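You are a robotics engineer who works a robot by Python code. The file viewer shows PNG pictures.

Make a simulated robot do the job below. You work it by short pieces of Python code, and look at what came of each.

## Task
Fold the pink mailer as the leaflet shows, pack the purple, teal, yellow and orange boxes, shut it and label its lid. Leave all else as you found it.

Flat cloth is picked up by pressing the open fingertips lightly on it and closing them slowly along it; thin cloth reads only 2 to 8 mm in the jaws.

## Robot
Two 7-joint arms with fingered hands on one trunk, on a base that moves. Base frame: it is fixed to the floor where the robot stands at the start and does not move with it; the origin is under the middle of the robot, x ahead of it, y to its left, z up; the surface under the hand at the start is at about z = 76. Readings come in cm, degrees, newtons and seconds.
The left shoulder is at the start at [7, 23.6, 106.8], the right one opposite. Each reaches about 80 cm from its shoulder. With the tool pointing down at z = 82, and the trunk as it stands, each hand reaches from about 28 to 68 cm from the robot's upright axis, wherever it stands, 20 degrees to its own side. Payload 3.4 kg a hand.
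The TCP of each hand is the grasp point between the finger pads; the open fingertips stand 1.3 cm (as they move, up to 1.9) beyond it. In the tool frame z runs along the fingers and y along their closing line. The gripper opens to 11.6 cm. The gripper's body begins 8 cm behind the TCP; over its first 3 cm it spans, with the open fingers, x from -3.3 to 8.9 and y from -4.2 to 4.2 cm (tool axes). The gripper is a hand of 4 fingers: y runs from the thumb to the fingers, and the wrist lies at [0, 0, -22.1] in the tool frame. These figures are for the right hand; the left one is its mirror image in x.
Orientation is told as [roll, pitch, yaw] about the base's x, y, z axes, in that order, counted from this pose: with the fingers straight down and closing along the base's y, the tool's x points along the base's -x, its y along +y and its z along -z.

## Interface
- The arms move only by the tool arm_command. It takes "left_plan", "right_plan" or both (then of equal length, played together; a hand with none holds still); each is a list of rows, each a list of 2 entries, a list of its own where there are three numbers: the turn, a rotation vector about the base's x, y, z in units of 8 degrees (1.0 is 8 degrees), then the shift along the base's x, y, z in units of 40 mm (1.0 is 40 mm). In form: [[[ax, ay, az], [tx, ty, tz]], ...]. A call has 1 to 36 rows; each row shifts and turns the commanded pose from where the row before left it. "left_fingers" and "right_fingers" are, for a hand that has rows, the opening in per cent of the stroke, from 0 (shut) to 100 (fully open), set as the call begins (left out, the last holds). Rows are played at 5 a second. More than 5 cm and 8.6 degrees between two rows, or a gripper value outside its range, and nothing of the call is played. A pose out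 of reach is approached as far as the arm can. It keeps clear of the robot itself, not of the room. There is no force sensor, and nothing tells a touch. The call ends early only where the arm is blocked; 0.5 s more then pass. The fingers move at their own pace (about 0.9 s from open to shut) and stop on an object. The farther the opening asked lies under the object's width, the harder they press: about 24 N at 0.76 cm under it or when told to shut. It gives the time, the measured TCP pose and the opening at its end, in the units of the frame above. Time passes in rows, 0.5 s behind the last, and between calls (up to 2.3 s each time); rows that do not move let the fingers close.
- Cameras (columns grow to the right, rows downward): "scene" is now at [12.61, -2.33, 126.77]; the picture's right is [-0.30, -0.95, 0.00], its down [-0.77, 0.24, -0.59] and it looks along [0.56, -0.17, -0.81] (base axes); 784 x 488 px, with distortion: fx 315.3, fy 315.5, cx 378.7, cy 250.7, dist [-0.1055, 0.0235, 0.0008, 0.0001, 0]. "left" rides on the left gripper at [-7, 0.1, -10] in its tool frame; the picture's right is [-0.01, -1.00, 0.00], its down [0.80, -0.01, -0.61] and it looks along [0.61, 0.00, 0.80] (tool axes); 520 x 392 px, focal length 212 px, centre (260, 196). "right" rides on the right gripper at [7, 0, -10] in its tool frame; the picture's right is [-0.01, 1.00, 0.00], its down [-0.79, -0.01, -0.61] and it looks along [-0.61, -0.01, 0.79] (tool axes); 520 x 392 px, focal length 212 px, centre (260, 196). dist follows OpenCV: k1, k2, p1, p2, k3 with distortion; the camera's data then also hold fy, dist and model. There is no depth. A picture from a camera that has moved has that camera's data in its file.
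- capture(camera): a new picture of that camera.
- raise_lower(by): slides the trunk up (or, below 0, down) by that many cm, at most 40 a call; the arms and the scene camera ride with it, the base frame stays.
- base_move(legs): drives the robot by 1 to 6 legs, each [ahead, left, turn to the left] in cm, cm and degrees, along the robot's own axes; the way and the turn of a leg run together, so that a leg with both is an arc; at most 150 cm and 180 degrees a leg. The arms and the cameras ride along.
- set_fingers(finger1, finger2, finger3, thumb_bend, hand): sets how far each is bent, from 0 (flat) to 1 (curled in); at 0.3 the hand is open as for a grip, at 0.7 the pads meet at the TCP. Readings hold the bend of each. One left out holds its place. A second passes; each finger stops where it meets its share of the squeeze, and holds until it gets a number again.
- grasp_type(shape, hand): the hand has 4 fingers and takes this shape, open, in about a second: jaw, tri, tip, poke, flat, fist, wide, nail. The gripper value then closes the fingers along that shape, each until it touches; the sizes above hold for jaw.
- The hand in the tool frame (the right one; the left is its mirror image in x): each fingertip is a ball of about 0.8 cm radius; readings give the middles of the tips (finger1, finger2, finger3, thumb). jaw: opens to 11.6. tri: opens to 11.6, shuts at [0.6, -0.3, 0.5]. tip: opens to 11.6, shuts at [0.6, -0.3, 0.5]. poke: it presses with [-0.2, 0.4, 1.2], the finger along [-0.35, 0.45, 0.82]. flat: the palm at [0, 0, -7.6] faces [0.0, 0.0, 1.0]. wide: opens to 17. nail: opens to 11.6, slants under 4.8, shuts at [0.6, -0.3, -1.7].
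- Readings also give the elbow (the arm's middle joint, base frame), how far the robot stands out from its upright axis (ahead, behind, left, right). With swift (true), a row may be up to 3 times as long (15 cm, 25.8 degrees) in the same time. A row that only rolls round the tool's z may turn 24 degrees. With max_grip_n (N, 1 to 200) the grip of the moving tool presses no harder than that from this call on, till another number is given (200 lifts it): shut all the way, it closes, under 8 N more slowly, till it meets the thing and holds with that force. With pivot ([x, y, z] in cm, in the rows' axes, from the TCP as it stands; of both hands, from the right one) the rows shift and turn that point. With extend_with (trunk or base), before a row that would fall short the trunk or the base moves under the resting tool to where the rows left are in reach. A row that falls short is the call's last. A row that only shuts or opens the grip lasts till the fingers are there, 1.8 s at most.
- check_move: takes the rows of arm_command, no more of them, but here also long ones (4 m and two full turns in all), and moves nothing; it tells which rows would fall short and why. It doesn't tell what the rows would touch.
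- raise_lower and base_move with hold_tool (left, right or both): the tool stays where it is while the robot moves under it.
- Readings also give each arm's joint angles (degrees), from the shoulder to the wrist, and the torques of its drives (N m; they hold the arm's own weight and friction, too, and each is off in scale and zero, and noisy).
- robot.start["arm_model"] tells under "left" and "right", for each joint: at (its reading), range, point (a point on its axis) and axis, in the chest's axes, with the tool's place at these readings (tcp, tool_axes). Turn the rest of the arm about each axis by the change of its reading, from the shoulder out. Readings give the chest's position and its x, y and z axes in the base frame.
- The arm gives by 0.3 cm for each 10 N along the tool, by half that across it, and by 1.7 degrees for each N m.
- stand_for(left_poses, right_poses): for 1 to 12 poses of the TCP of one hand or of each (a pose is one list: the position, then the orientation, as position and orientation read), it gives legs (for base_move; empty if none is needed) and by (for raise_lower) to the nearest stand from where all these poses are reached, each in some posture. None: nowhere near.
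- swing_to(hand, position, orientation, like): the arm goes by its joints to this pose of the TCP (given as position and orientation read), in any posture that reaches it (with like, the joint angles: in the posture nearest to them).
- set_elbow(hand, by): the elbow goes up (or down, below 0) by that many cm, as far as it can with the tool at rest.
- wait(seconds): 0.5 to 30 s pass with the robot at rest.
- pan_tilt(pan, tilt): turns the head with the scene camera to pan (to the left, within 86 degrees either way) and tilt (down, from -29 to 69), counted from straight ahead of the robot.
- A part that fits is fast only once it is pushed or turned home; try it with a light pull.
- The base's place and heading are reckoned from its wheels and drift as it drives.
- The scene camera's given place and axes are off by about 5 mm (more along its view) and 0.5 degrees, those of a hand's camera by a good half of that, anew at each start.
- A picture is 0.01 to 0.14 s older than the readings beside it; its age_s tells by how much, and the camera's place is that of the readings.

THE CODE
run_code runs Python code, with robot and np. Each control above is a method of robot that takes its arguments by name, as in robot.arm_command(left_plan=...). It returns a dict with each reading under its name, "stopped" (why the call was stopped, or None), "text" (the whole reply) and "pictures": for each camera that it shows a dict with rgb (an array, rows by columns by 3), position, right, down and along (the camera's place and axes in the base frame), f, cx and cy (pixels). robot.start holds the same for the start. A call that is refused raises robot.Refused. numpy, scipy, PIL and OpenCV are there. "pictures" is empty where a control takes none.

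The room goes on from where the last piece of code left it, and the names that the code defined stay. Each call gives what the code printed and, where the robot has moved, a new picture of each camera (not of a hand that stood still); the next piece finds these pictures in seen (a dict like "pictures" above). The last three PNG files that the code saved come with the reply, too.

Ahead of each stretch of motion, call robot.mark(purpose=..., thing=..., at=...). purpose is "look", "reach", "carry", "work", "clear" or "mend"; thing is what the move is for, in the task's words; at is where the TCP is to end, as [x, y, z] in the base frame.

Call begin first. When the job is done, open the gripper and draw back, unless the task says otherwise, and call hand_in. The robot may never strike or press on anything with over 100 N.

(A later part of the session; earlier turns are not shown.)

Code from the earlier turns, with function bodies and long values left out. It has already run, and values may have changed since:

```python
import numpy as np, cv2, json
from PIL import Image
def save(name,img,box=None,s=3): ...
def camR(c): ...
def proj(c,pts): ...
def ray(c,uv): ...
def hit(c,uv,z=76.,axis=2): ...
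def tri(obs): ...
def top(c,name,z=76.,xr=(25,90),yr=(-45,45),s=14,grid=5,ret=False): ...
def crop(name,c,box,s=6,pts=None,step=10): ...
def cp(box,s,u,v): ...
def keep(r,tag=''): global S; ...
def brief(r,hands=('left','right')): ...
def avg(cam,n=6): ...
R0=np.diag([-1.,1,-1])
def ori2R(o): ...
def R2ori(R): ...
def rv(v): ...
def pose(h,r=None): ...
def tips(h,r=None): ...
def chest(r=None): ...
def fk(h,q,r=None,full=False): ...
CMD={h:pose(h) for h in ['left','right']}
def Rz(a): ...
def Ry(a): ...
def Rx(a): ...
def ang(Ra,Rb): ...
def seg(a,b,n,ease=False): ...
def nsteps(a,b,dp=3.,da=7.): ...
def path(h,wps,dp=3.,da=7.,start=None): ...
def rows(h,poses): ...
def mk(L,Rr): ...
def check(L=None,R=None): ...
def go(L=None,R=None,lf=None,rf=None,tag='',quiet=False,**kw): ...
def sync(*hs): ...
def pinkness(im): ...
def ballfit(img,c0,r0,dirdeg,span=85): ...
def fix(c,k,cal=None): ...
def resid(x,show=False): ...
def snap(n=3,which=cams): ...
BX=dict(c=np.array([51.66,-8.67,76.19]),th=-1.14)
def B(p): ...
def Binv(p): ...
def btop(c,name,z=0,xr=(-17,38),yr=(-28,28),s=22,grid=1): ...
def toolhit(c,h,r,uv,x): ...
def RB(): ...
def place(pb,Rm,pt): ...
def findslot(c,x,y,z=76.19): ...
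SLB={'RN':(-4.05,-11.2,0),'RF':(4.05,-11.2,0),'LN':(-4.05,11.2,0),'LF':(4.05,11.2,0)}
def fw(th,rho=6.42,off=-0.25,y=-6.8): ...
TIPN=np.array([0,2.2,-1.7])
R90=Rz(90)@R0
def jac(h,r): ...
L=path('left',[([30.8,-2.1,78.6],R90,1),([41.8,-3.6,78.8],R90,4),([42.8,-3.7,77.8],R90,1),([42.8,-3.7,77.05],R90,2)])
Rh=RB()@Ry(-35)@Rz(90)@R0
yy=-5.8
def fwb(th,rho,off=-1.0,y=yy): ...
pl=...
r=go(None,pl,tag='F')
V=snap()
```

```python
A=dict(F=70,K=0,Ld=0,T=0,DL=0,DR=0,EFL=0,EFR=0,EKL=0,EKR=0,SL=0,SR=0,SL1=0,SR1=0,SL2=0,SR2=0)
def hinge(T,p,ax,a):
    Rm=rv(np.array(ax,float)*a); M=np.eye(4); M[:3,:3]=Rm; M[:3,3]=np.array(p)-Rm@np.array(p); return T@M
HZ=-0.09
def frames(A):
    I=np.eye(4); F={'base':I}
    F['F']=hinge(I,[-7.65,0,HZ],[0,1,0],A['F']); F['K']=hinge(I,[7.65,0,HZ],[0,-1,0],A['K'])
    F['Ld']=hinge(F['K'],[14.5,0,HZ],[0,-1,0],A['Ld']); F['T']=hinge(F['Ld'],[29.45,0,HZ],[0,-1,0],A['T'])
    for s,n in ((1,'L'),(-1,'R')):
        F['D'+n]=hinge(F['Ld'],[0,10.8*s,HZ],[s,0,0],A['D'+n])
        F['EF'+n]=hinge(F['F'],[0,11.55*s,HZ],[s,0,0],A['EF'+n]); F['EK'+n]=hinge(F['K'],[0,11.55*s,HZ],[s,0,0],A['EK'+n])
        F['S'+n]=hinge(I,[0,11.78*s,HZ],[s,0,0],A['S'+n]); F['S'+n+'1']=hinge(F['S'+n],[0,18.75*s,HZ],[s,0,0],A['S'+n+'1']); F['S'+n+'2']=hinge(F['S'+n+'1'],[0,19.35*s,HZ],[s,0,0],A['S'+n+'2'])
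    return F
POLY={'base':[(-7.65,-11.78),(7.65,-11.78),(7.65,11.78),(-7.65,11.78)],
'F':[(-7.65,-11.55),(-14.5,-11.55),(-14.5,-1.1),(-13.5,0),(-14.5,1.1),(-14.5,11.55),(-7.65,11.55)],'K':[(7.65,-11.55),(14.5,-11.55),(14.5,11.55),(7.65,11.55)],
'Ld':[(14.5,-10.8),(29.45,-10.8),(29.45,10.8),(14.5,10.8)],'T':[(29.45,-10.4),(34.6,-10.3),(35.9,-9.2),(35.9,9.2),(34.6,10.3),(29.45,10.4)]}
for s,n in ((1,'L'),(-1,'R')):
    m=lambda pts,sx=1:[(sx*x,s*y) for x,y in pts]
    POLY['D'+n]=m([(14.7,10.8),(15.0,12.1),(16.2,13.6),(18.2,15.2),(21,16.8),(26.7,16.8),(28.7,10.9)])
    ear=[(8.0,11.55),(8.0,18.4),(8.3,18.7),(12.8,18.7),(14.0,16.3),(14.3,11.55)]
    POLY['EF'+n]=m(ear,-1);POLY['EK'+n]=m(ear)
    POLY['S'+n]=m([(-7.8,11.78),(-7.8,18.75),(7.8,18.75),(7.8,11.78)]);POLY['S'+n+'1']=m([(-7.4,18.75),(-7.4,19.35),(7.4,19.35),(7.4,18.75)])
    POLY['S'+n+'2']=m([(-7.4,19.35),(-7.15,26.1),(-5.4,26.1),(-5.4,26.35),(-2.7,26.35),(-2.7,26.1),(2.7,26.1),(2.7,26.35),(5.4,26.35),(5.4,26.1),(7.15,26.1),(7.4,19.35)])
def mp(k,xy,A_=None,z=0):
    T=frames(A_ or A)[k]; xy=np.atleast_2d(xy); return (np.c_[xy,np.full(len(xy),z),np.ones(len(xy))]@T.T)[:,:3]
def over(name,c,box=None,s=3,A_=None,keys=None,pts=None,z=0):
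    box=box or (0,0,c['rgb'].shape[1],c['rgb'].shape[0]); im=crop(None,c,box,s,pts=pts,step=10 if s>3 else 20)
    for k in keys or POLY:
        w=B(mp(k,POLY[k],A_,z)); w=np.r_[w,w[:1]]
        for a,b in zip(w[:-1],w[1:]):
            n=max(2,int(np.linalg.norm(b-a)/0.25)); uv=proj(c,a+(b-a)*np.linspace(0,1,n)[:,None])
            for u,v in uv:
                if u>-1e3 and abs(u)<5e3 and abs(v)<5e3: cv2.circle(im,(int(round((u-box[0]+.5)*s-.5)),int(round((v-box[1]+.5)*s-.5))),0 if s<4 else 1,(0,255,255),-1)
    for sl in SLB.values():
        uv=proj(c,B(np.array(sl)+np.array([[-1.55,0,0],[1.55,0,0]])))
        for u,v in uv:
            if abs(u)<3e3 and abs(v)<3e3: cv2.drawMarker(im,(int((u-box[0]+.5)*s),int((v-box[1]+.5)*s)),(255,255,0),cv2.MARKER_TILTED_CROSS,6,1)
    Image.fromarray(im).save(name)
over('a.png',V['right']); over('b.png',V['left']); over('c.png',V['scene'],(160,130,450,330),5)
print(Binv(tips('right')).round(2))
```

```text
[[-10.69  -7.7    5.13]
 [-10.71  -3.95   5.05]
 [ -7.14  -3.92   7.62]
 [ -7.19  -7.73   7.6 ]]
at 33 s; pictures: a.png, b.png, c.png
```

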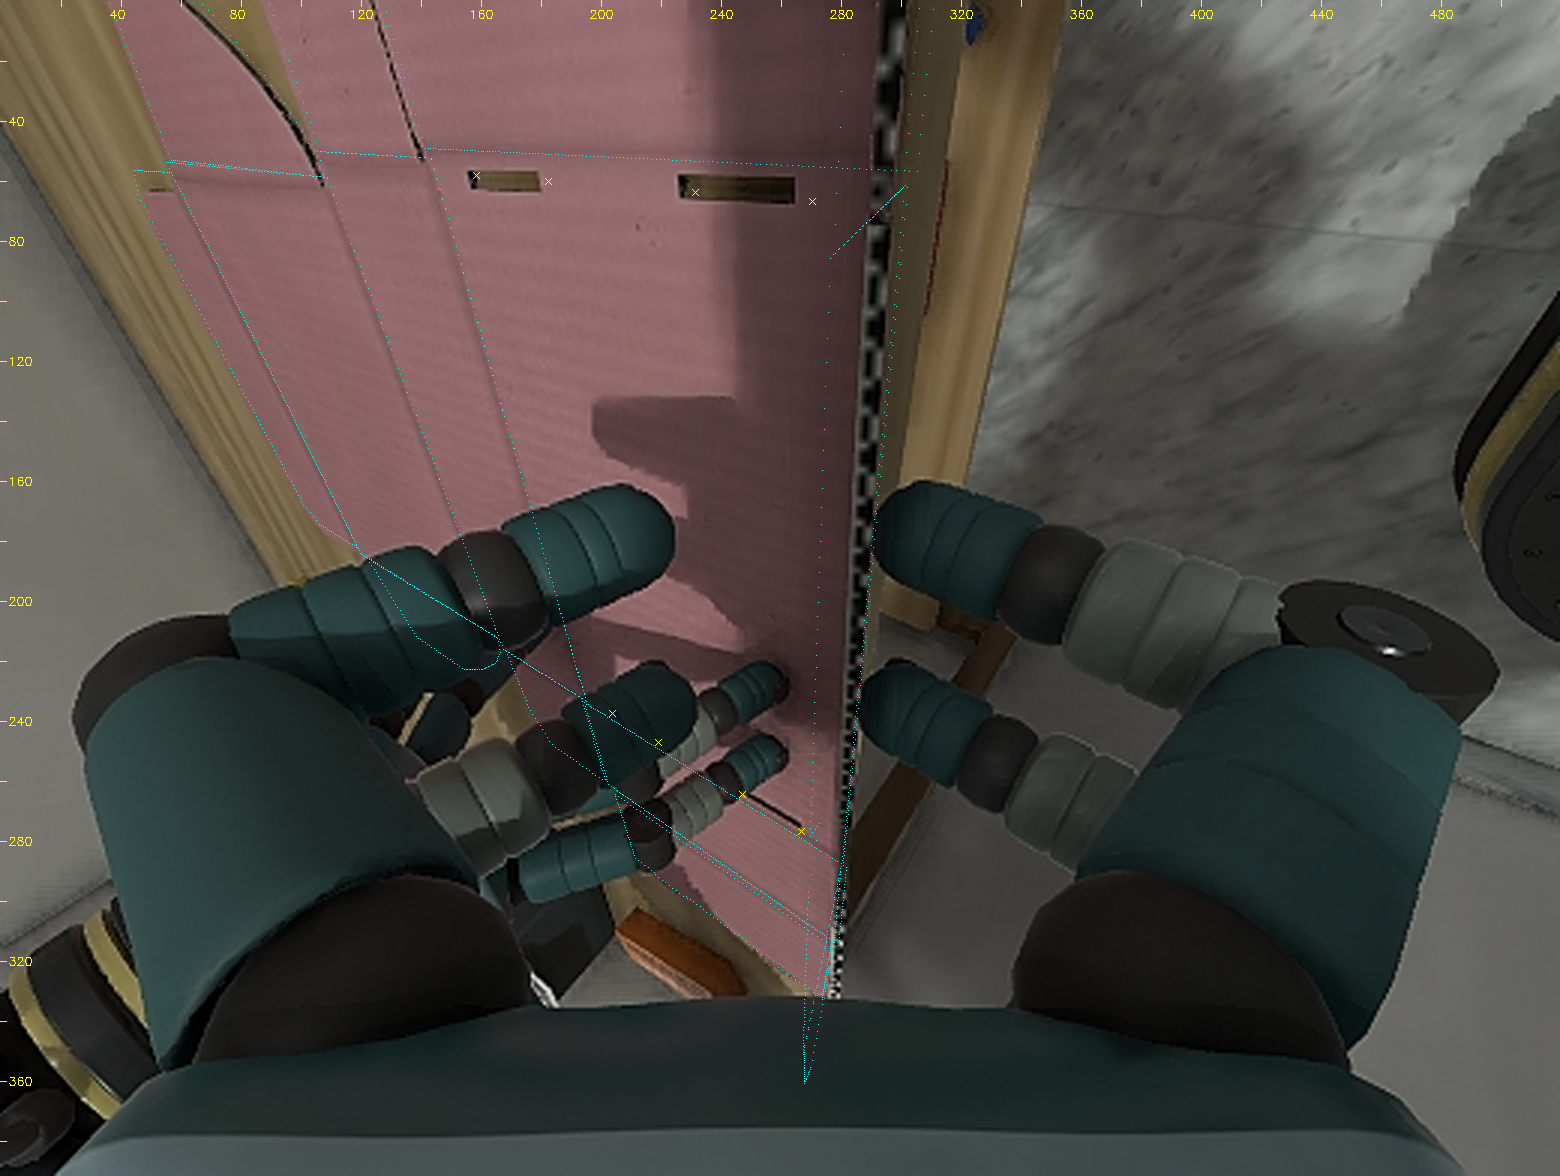

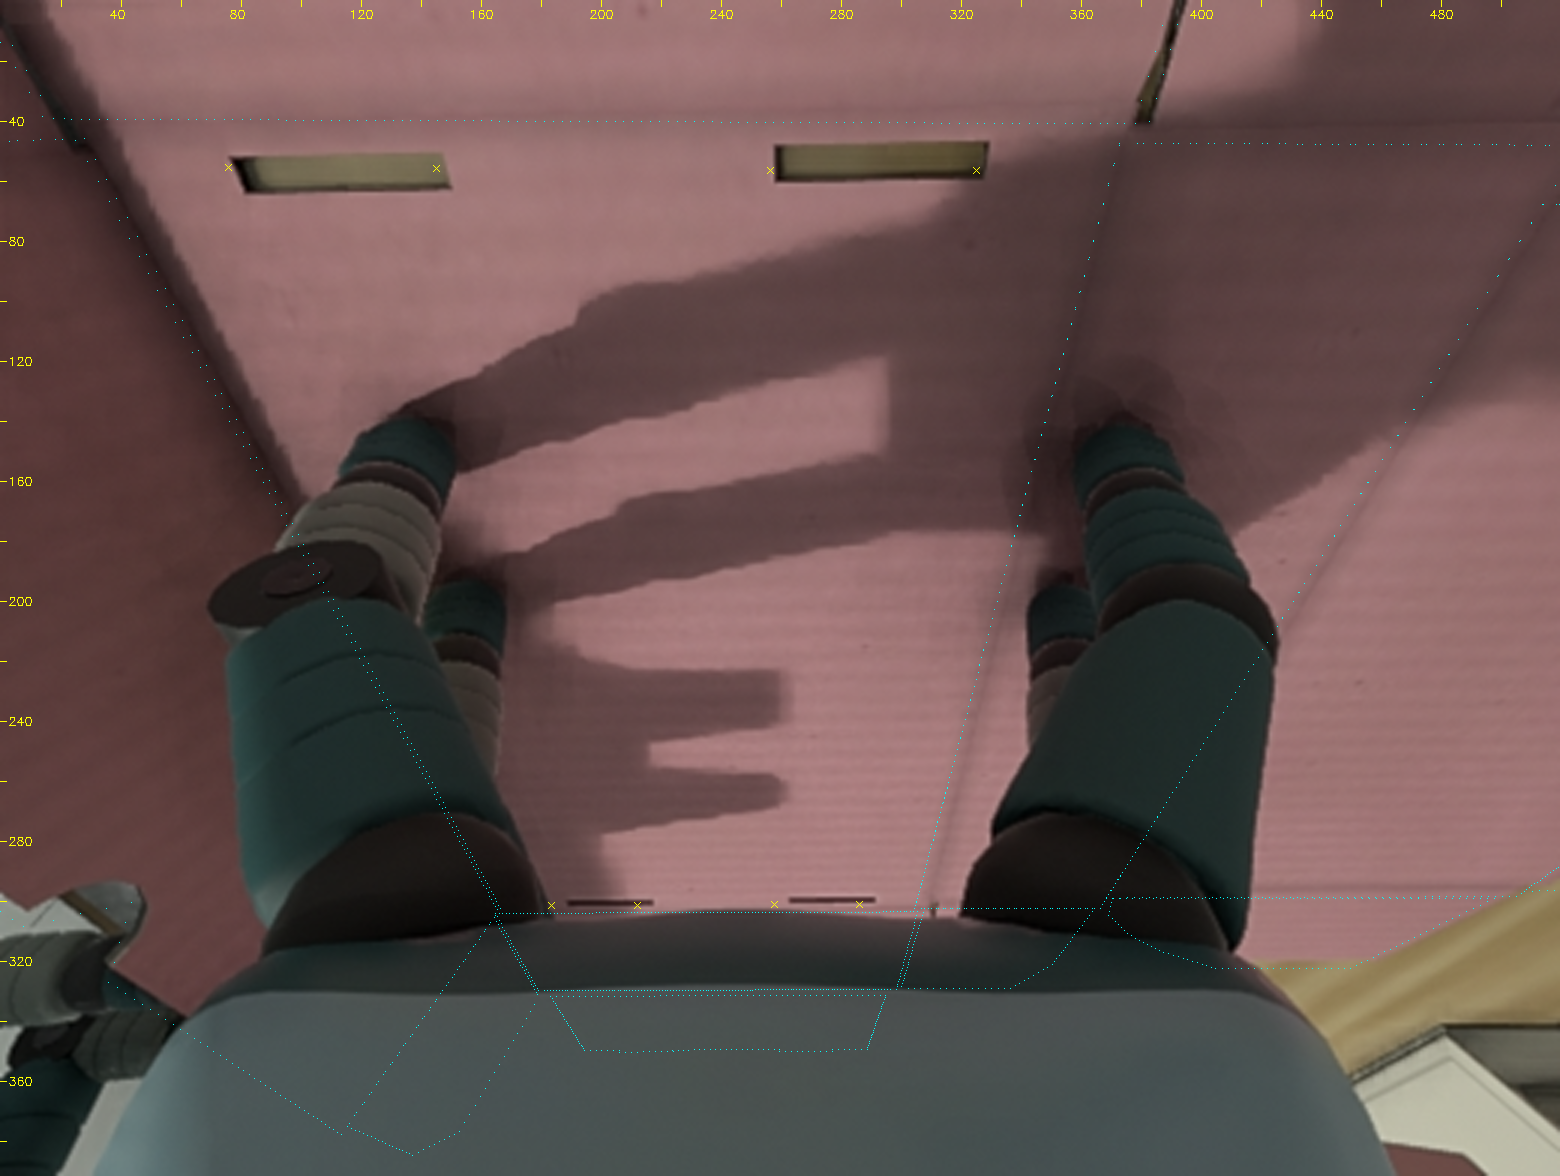

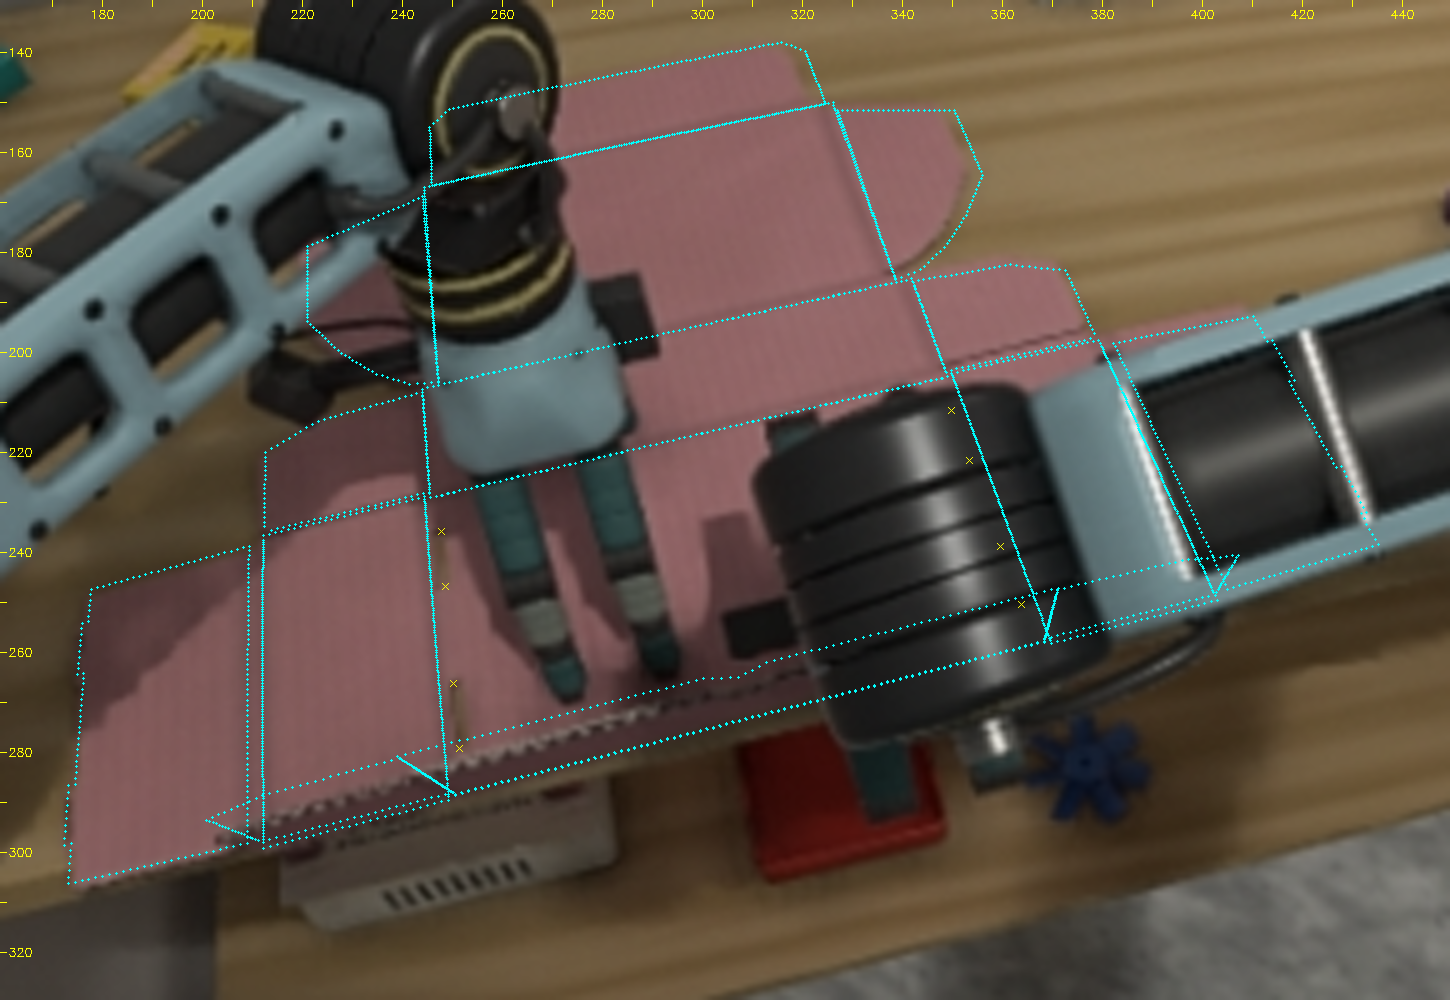

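```python
BX['c']=B([0.22,0.08,0]); BX['th']+=0.75
Rh=RB()@Ry(-35)@Rz(90)@R0
pl=[place(fwb(t,rho),Rh,TIPN) for t,rho in [(58,5.7),(46,5.8),(34,5.9)]]
robot.mark(purpose='work',thing='pink mailer front wall',at=[float(v) for v in pl[-1][0]])
r=go(None,pl,tag='F back'); print(r['right_joint torques'],r['right_fingertips'])
V=snap(); A['F']=45
over('a.png',V['right']); over('c.png',V['scene'],(160,130,450,330),5)
print(Binv(tips('right')).round(2))
```

```text
left p [42.94 -3.86 77.37] ori [-0.1, 0.0, 90.1] err [ 0.14 -0.16  0.32] [ 0.  -0.1  0.1] open 11.51 elb [19.16, 15.92, 101.51] q [77.8, 8.3, -81.7, 54.1, -103.7, 87.9, 45.3]
right p [ 30.39 -14.55  78.75] ori [-35.1, 0.0, 91.0] err [-0.16  0.02  0.17] [ 0.  -0.1 -0. ] open 2.87 elb [16.77, -44.51, 103.02] q [83.0, 31.5, -103.0, 123.6, -139.8, 83.3, 98.6]
[8.32, -0.31, 6.11, 2.49, -0.39, 0.2, -0.06] [[1.88, 2.17, -1.73], [-1.92, 2.31, -1.74], [-1.88, -2.18, -1.7], [1.93, -2.11, -1.73]]
[[-13.26  -7.65   2.68]
 [-13.38  -3.85   2.61]
 [ -9.68  -3.9    5.15]
 [ -9.76  -7.71   5.14]]
at 35 s; pictures: scene, right, a.png, c.png
```

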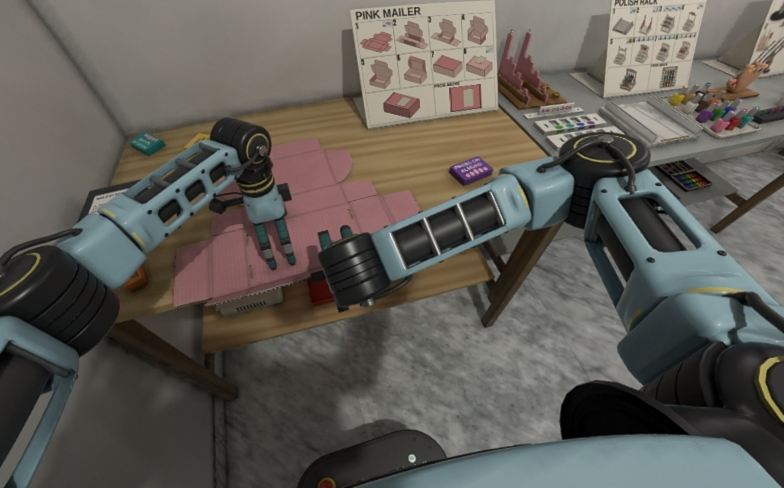

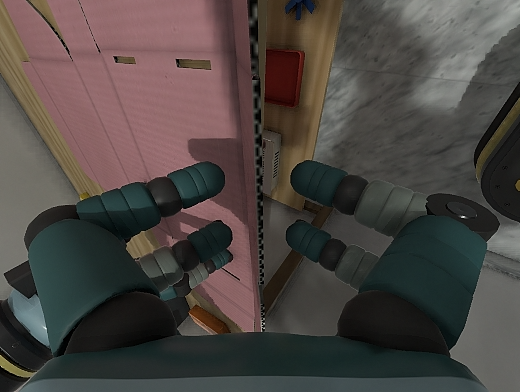

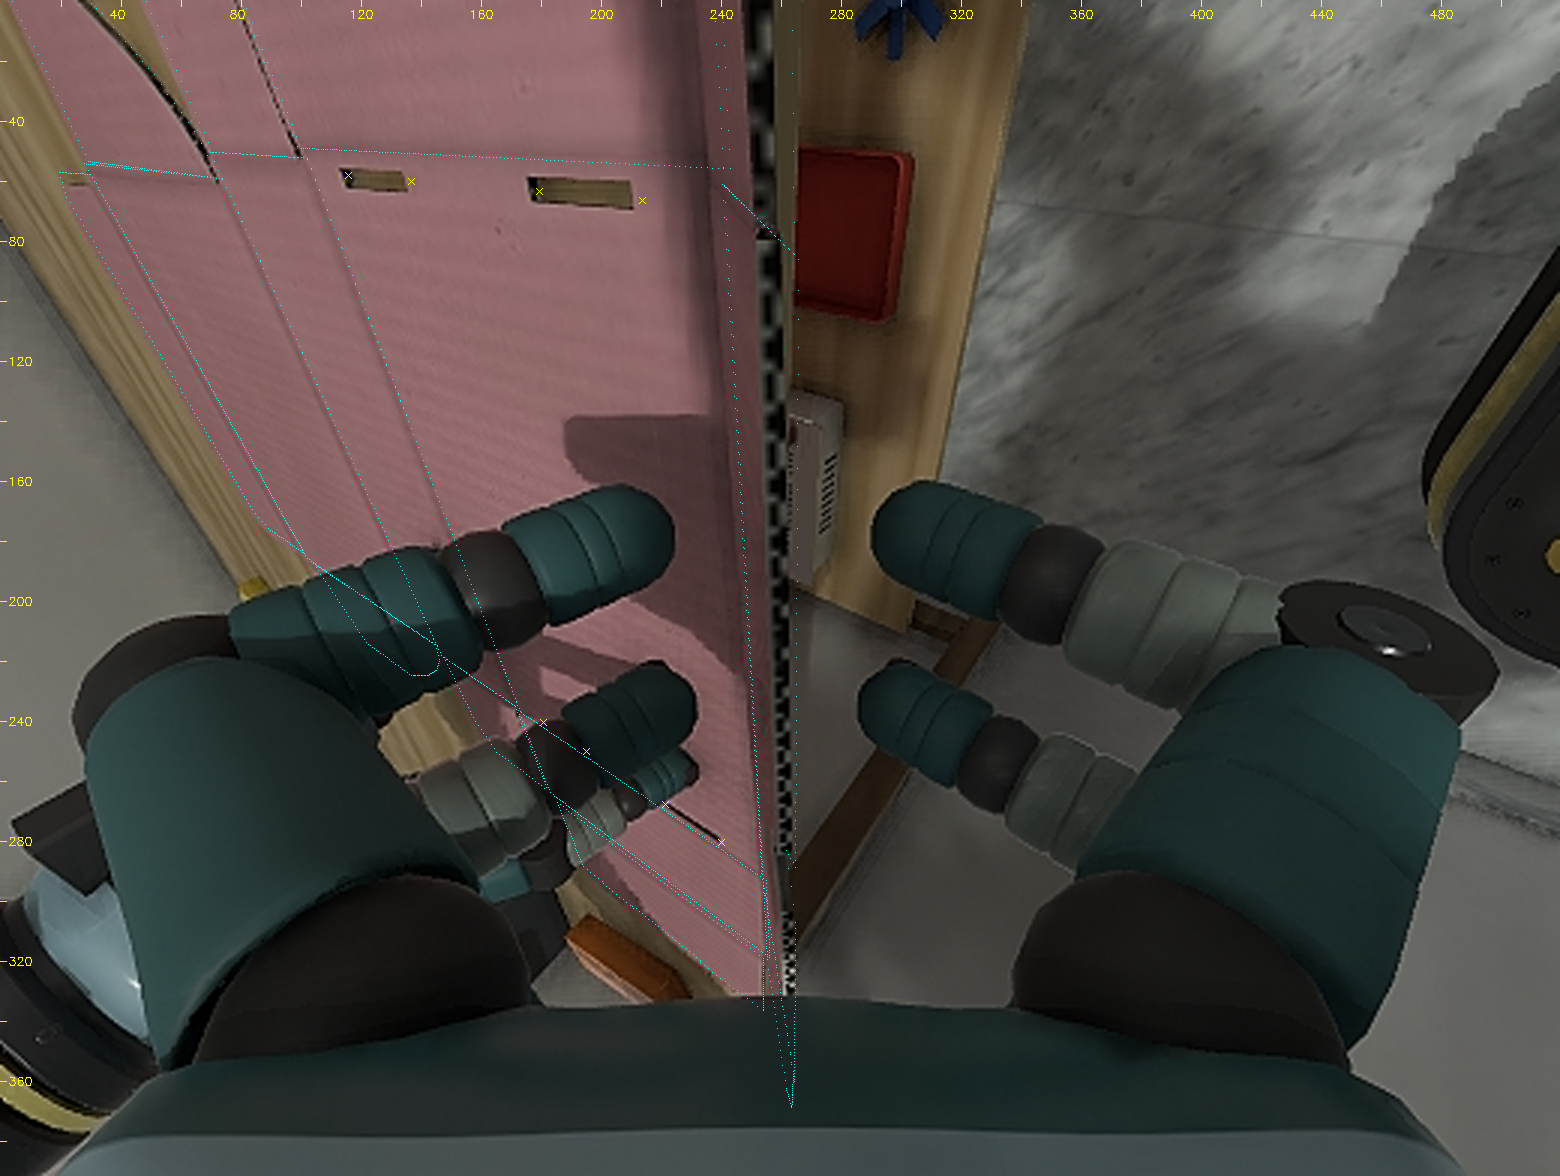

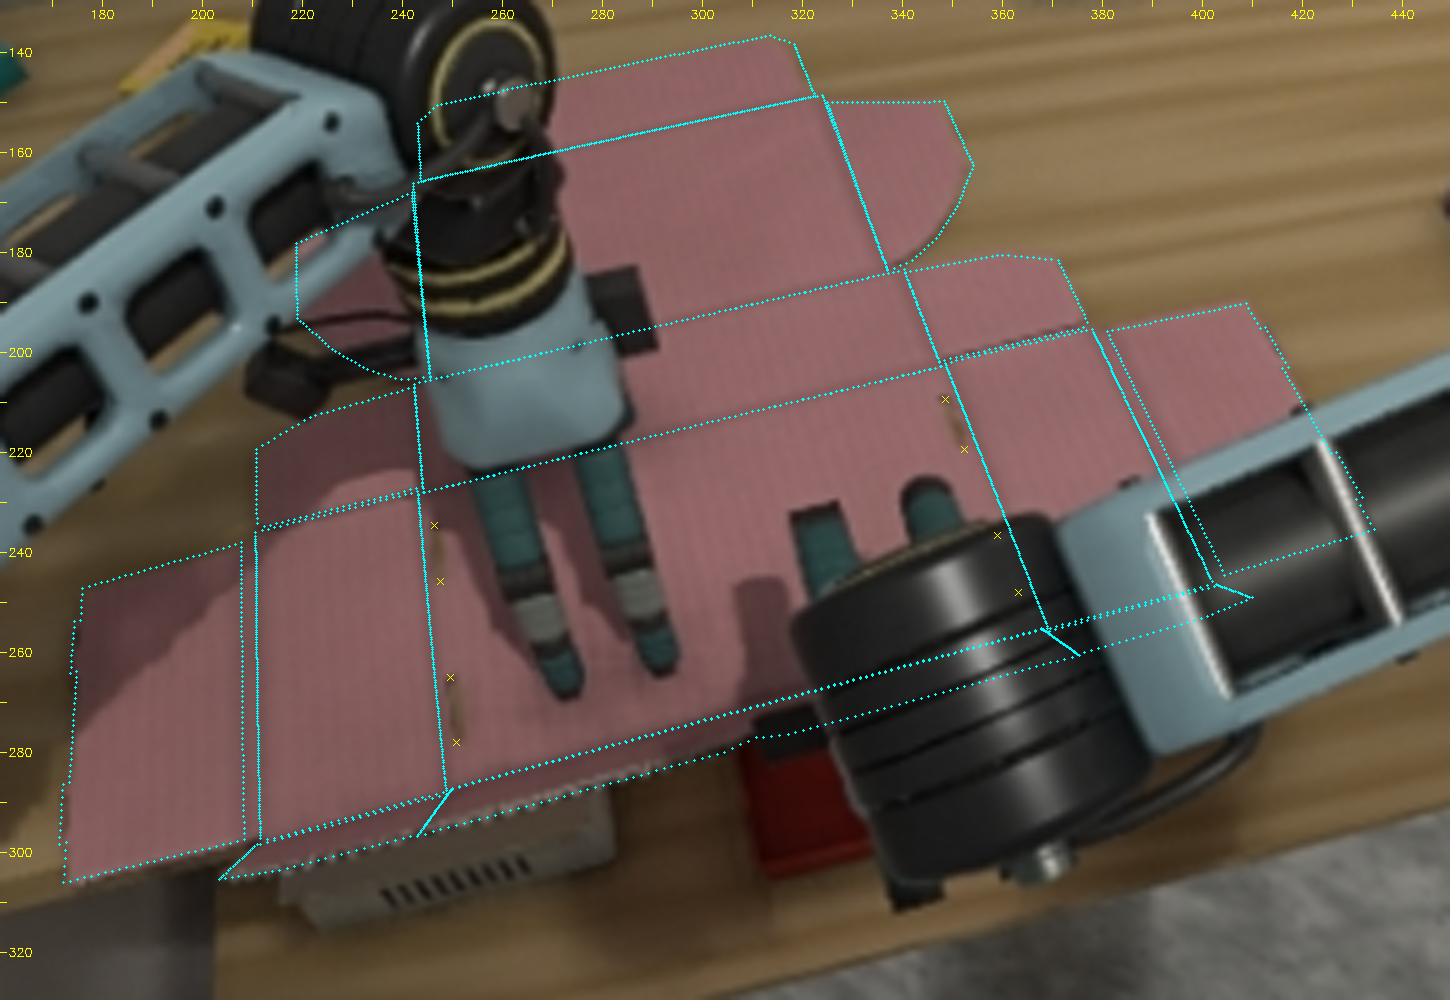

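```python
robot.mark(purpose='reach',thing='pink mailer base',at=[48.6,-3.7,77.4])
r=keep(robot.base_move(legs=[[10,0,0]],hold_tool='both'),'fwd'); brief(r); print(r['robot x, y, heading'],r['left_joint torques'])
V=snap(); A['F']=47
over('a.png',V['left']); over('c.png',V['scene'],(130,150,460,380),4)
```

```text
t 38.2 stopped None
left [42.99, -3.86, 77.41] [0.1, 0.0, 90.1] open 11.53 jaw elbow [27.77, 22.72, 100.03] q [73.8, 23.1, -82.8, 89.7, -104.9, 90.6, 65.7]
right [30.45, -14.48, 78.71] [-35.0, 0.0, 91.0] open 2.87 nail elbow [26.89, -43.38, 101.4] q [78.9, 28.7, -106.6, 139.3, -145.5, 97.1, 112.2]
[-4.68, -8.91, 0.1] [6.36, 0.13, 3.03, 1.09, 0.58, 0.17, 0.11]
at 38 s; pictures: scene, a.png, c.png
```

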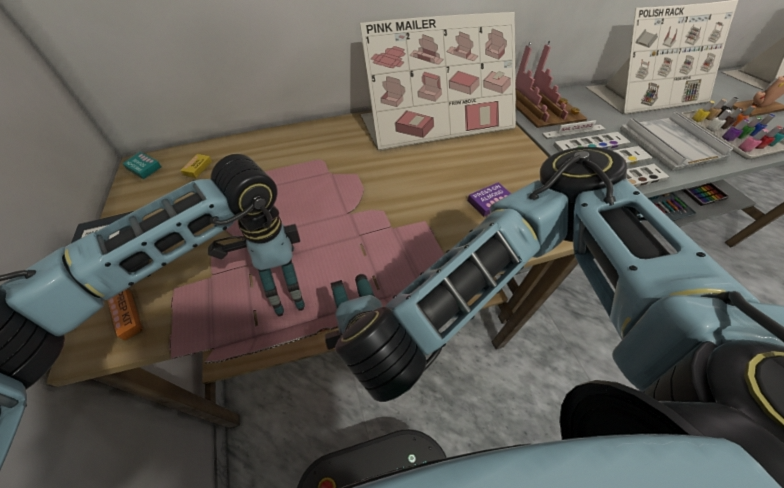

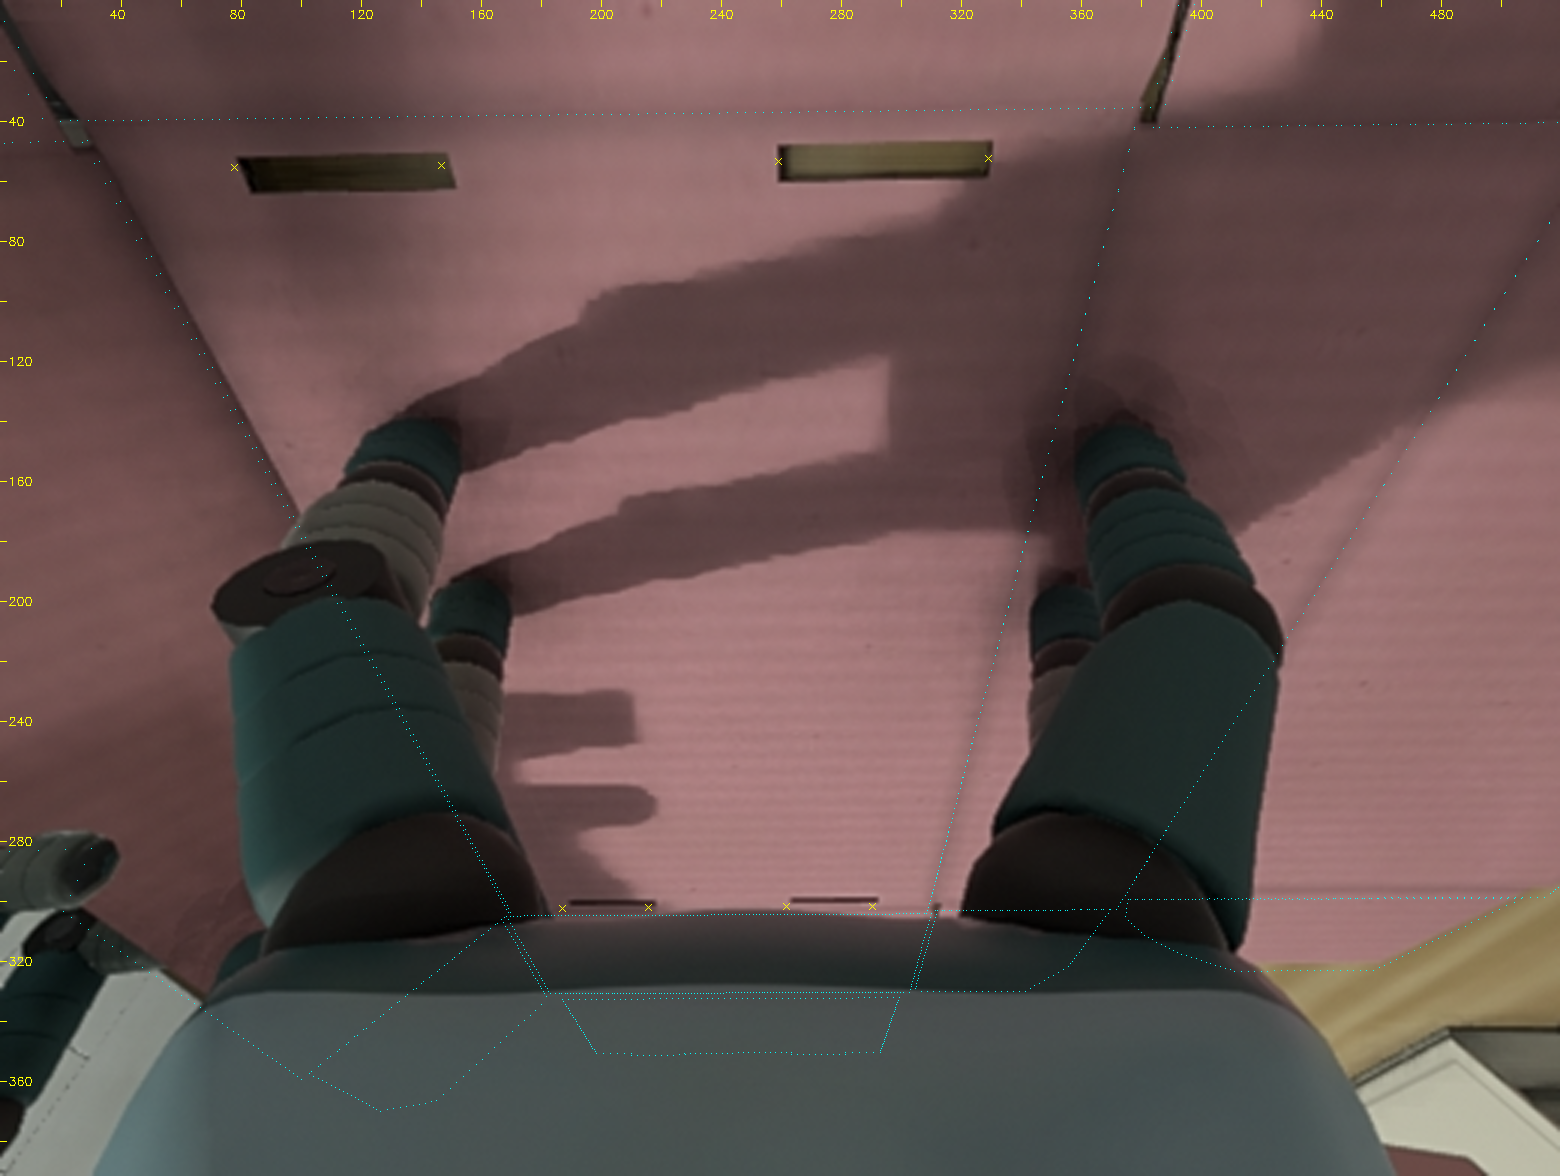

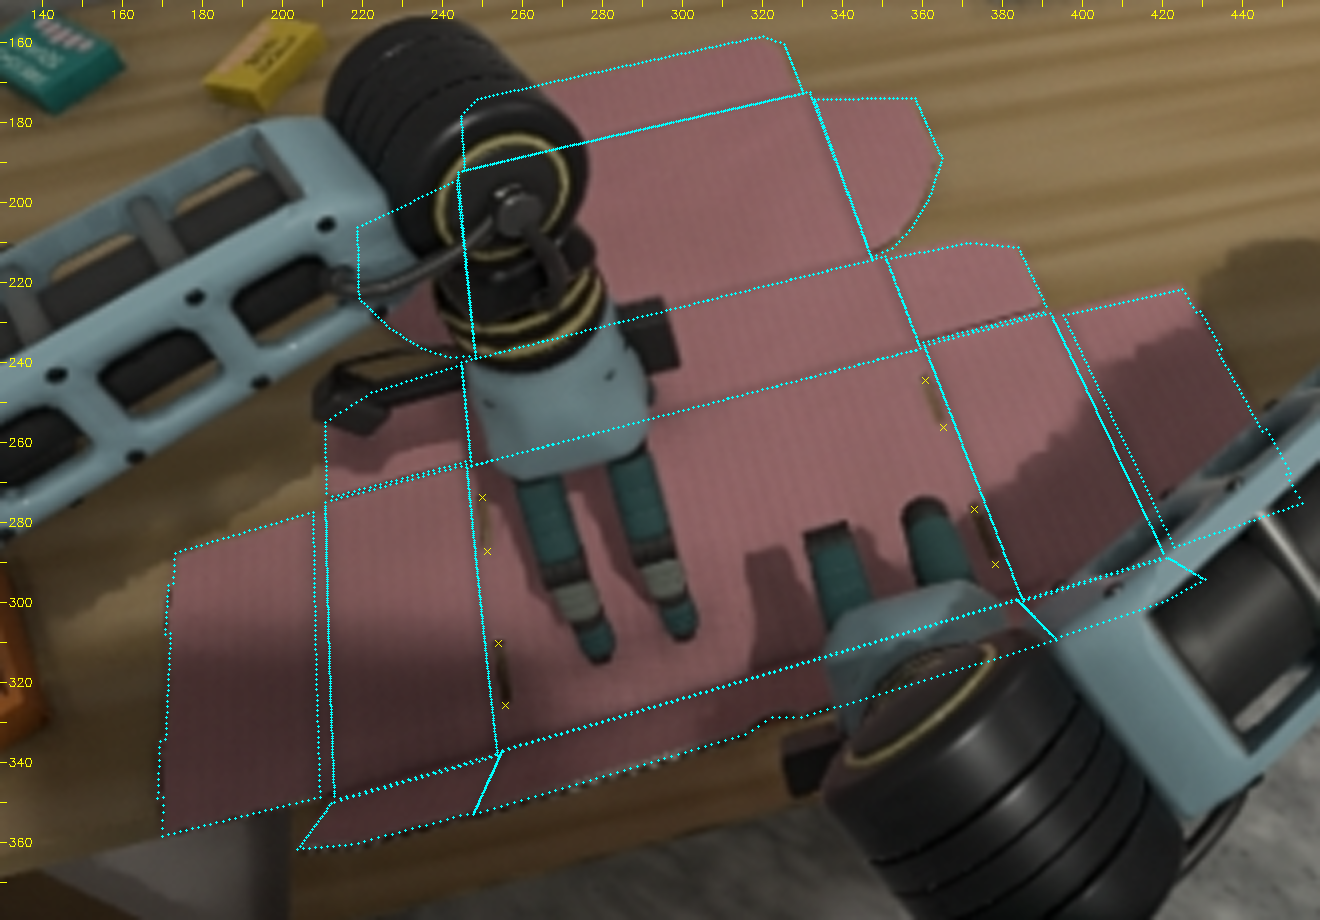

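```python
sync(); BX['c']=B([0.1,0,0])
robot.mark(purpose='reach',thing='pink mailer base',at=[48.7,-3.7,77.4])
L=path('left',[([43.6,-3.8,78.5],R90,1),([47.9,-3.7,78.5],R90,2),([48.7,-3.7,77.7],R90,1),([48.7,-3.7,76.9],R90,2)])
r=go(L,None,tag='hold F2'); print(r['left_joint torques'])
Rh=RB()@Ry(-35)@Rz(90)@R0
pl=[place(fwb(t,5.6,-1.0),Rh,TIPN) for t in (48,64,80,96,112,126,138,146,150,150,150,150,150,142,126,108,90,75,62)]
robot.mark(purpose='work',thing='pink mailer front wall',at=[float(v) for v in pl[-1][0]])
r=go(None,pl[:10],tag='F2 in'); print(r['right_joint torques'],r['right_fingertips'],r['left_joint torques']); print(Binv(tips('right')).round(2))
V=snap(); A['F']=147
over('a.png',V['right']); over('b.png',V['left']); over('c.png',V['scene'],(130,150,460,380),4)
```

```text
left p [48.66 -3.66 77.38] ori [-0.1, 0.0, 90.1] err [-0.04  0.04  0.48] [ 0.  -0.1  0.1] open 11.51 elb [28.66, 19.19, 100.6] q [75.7, 16.1, -82.3, 71.6, -104.4, 88.9, 54.8]
right p [ 30.4  -14.52  78.61] ori [-35.0, 0.0, 91.0] err [-0.05 -0.04 -0.1 ] [0. 0. 0.] open 2.87 elb [26.89, -43.38, 101.4] q [78.9, 28.8, -106.6, 139.1, -145.5, 97.0, 112.1]
[7.39, -0.32, 2.48, -0.55, -0.16, -0.32, 0.05]
left p [48.66 -3.8  77.46] ori [0.0, -0.1, 90.4] err [-0.04 -0.1   0.56] [0.1 0.  0.4] open 11.6 elb [28.71, 18.96, 100.71] q [75.9, 15.7, -82.2, 70.7, -104.1, 89.3, 54.6]
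right p [ 40.14 -14.41  80.18] ori [-34.8, -0.2, 91.3] err [-0.31 -0.02  0.4 ] [0.2 0.2 0.3] open 2.89 elb [26.7, -44.5, 103.53] q [83.5, 32.2, -101.2, 124.5, -137.9, 84.0, 97.3]
[9.03, 2.01, 5.41, -1.26, -1.44, 0.13, 0.05] [[1.91, 2.25, -1.79], [-1.98, 2.11, -1.88], [-1.88, -2.18, -1.7], [1.93, -2.11, -1.73]] [7.4, -0.59, 2.13, 0.74, 0.58, 0.34, -0.16]
[[-3.7  -7.74  4.12]
 [-3.65 -3.85  4.29]
 [-0.02 -3.94  6.59]
 [-0.08 -7.75  6.56]]
at 43 s; pictures: scene, right, left, a.png, b.png, c.png
```

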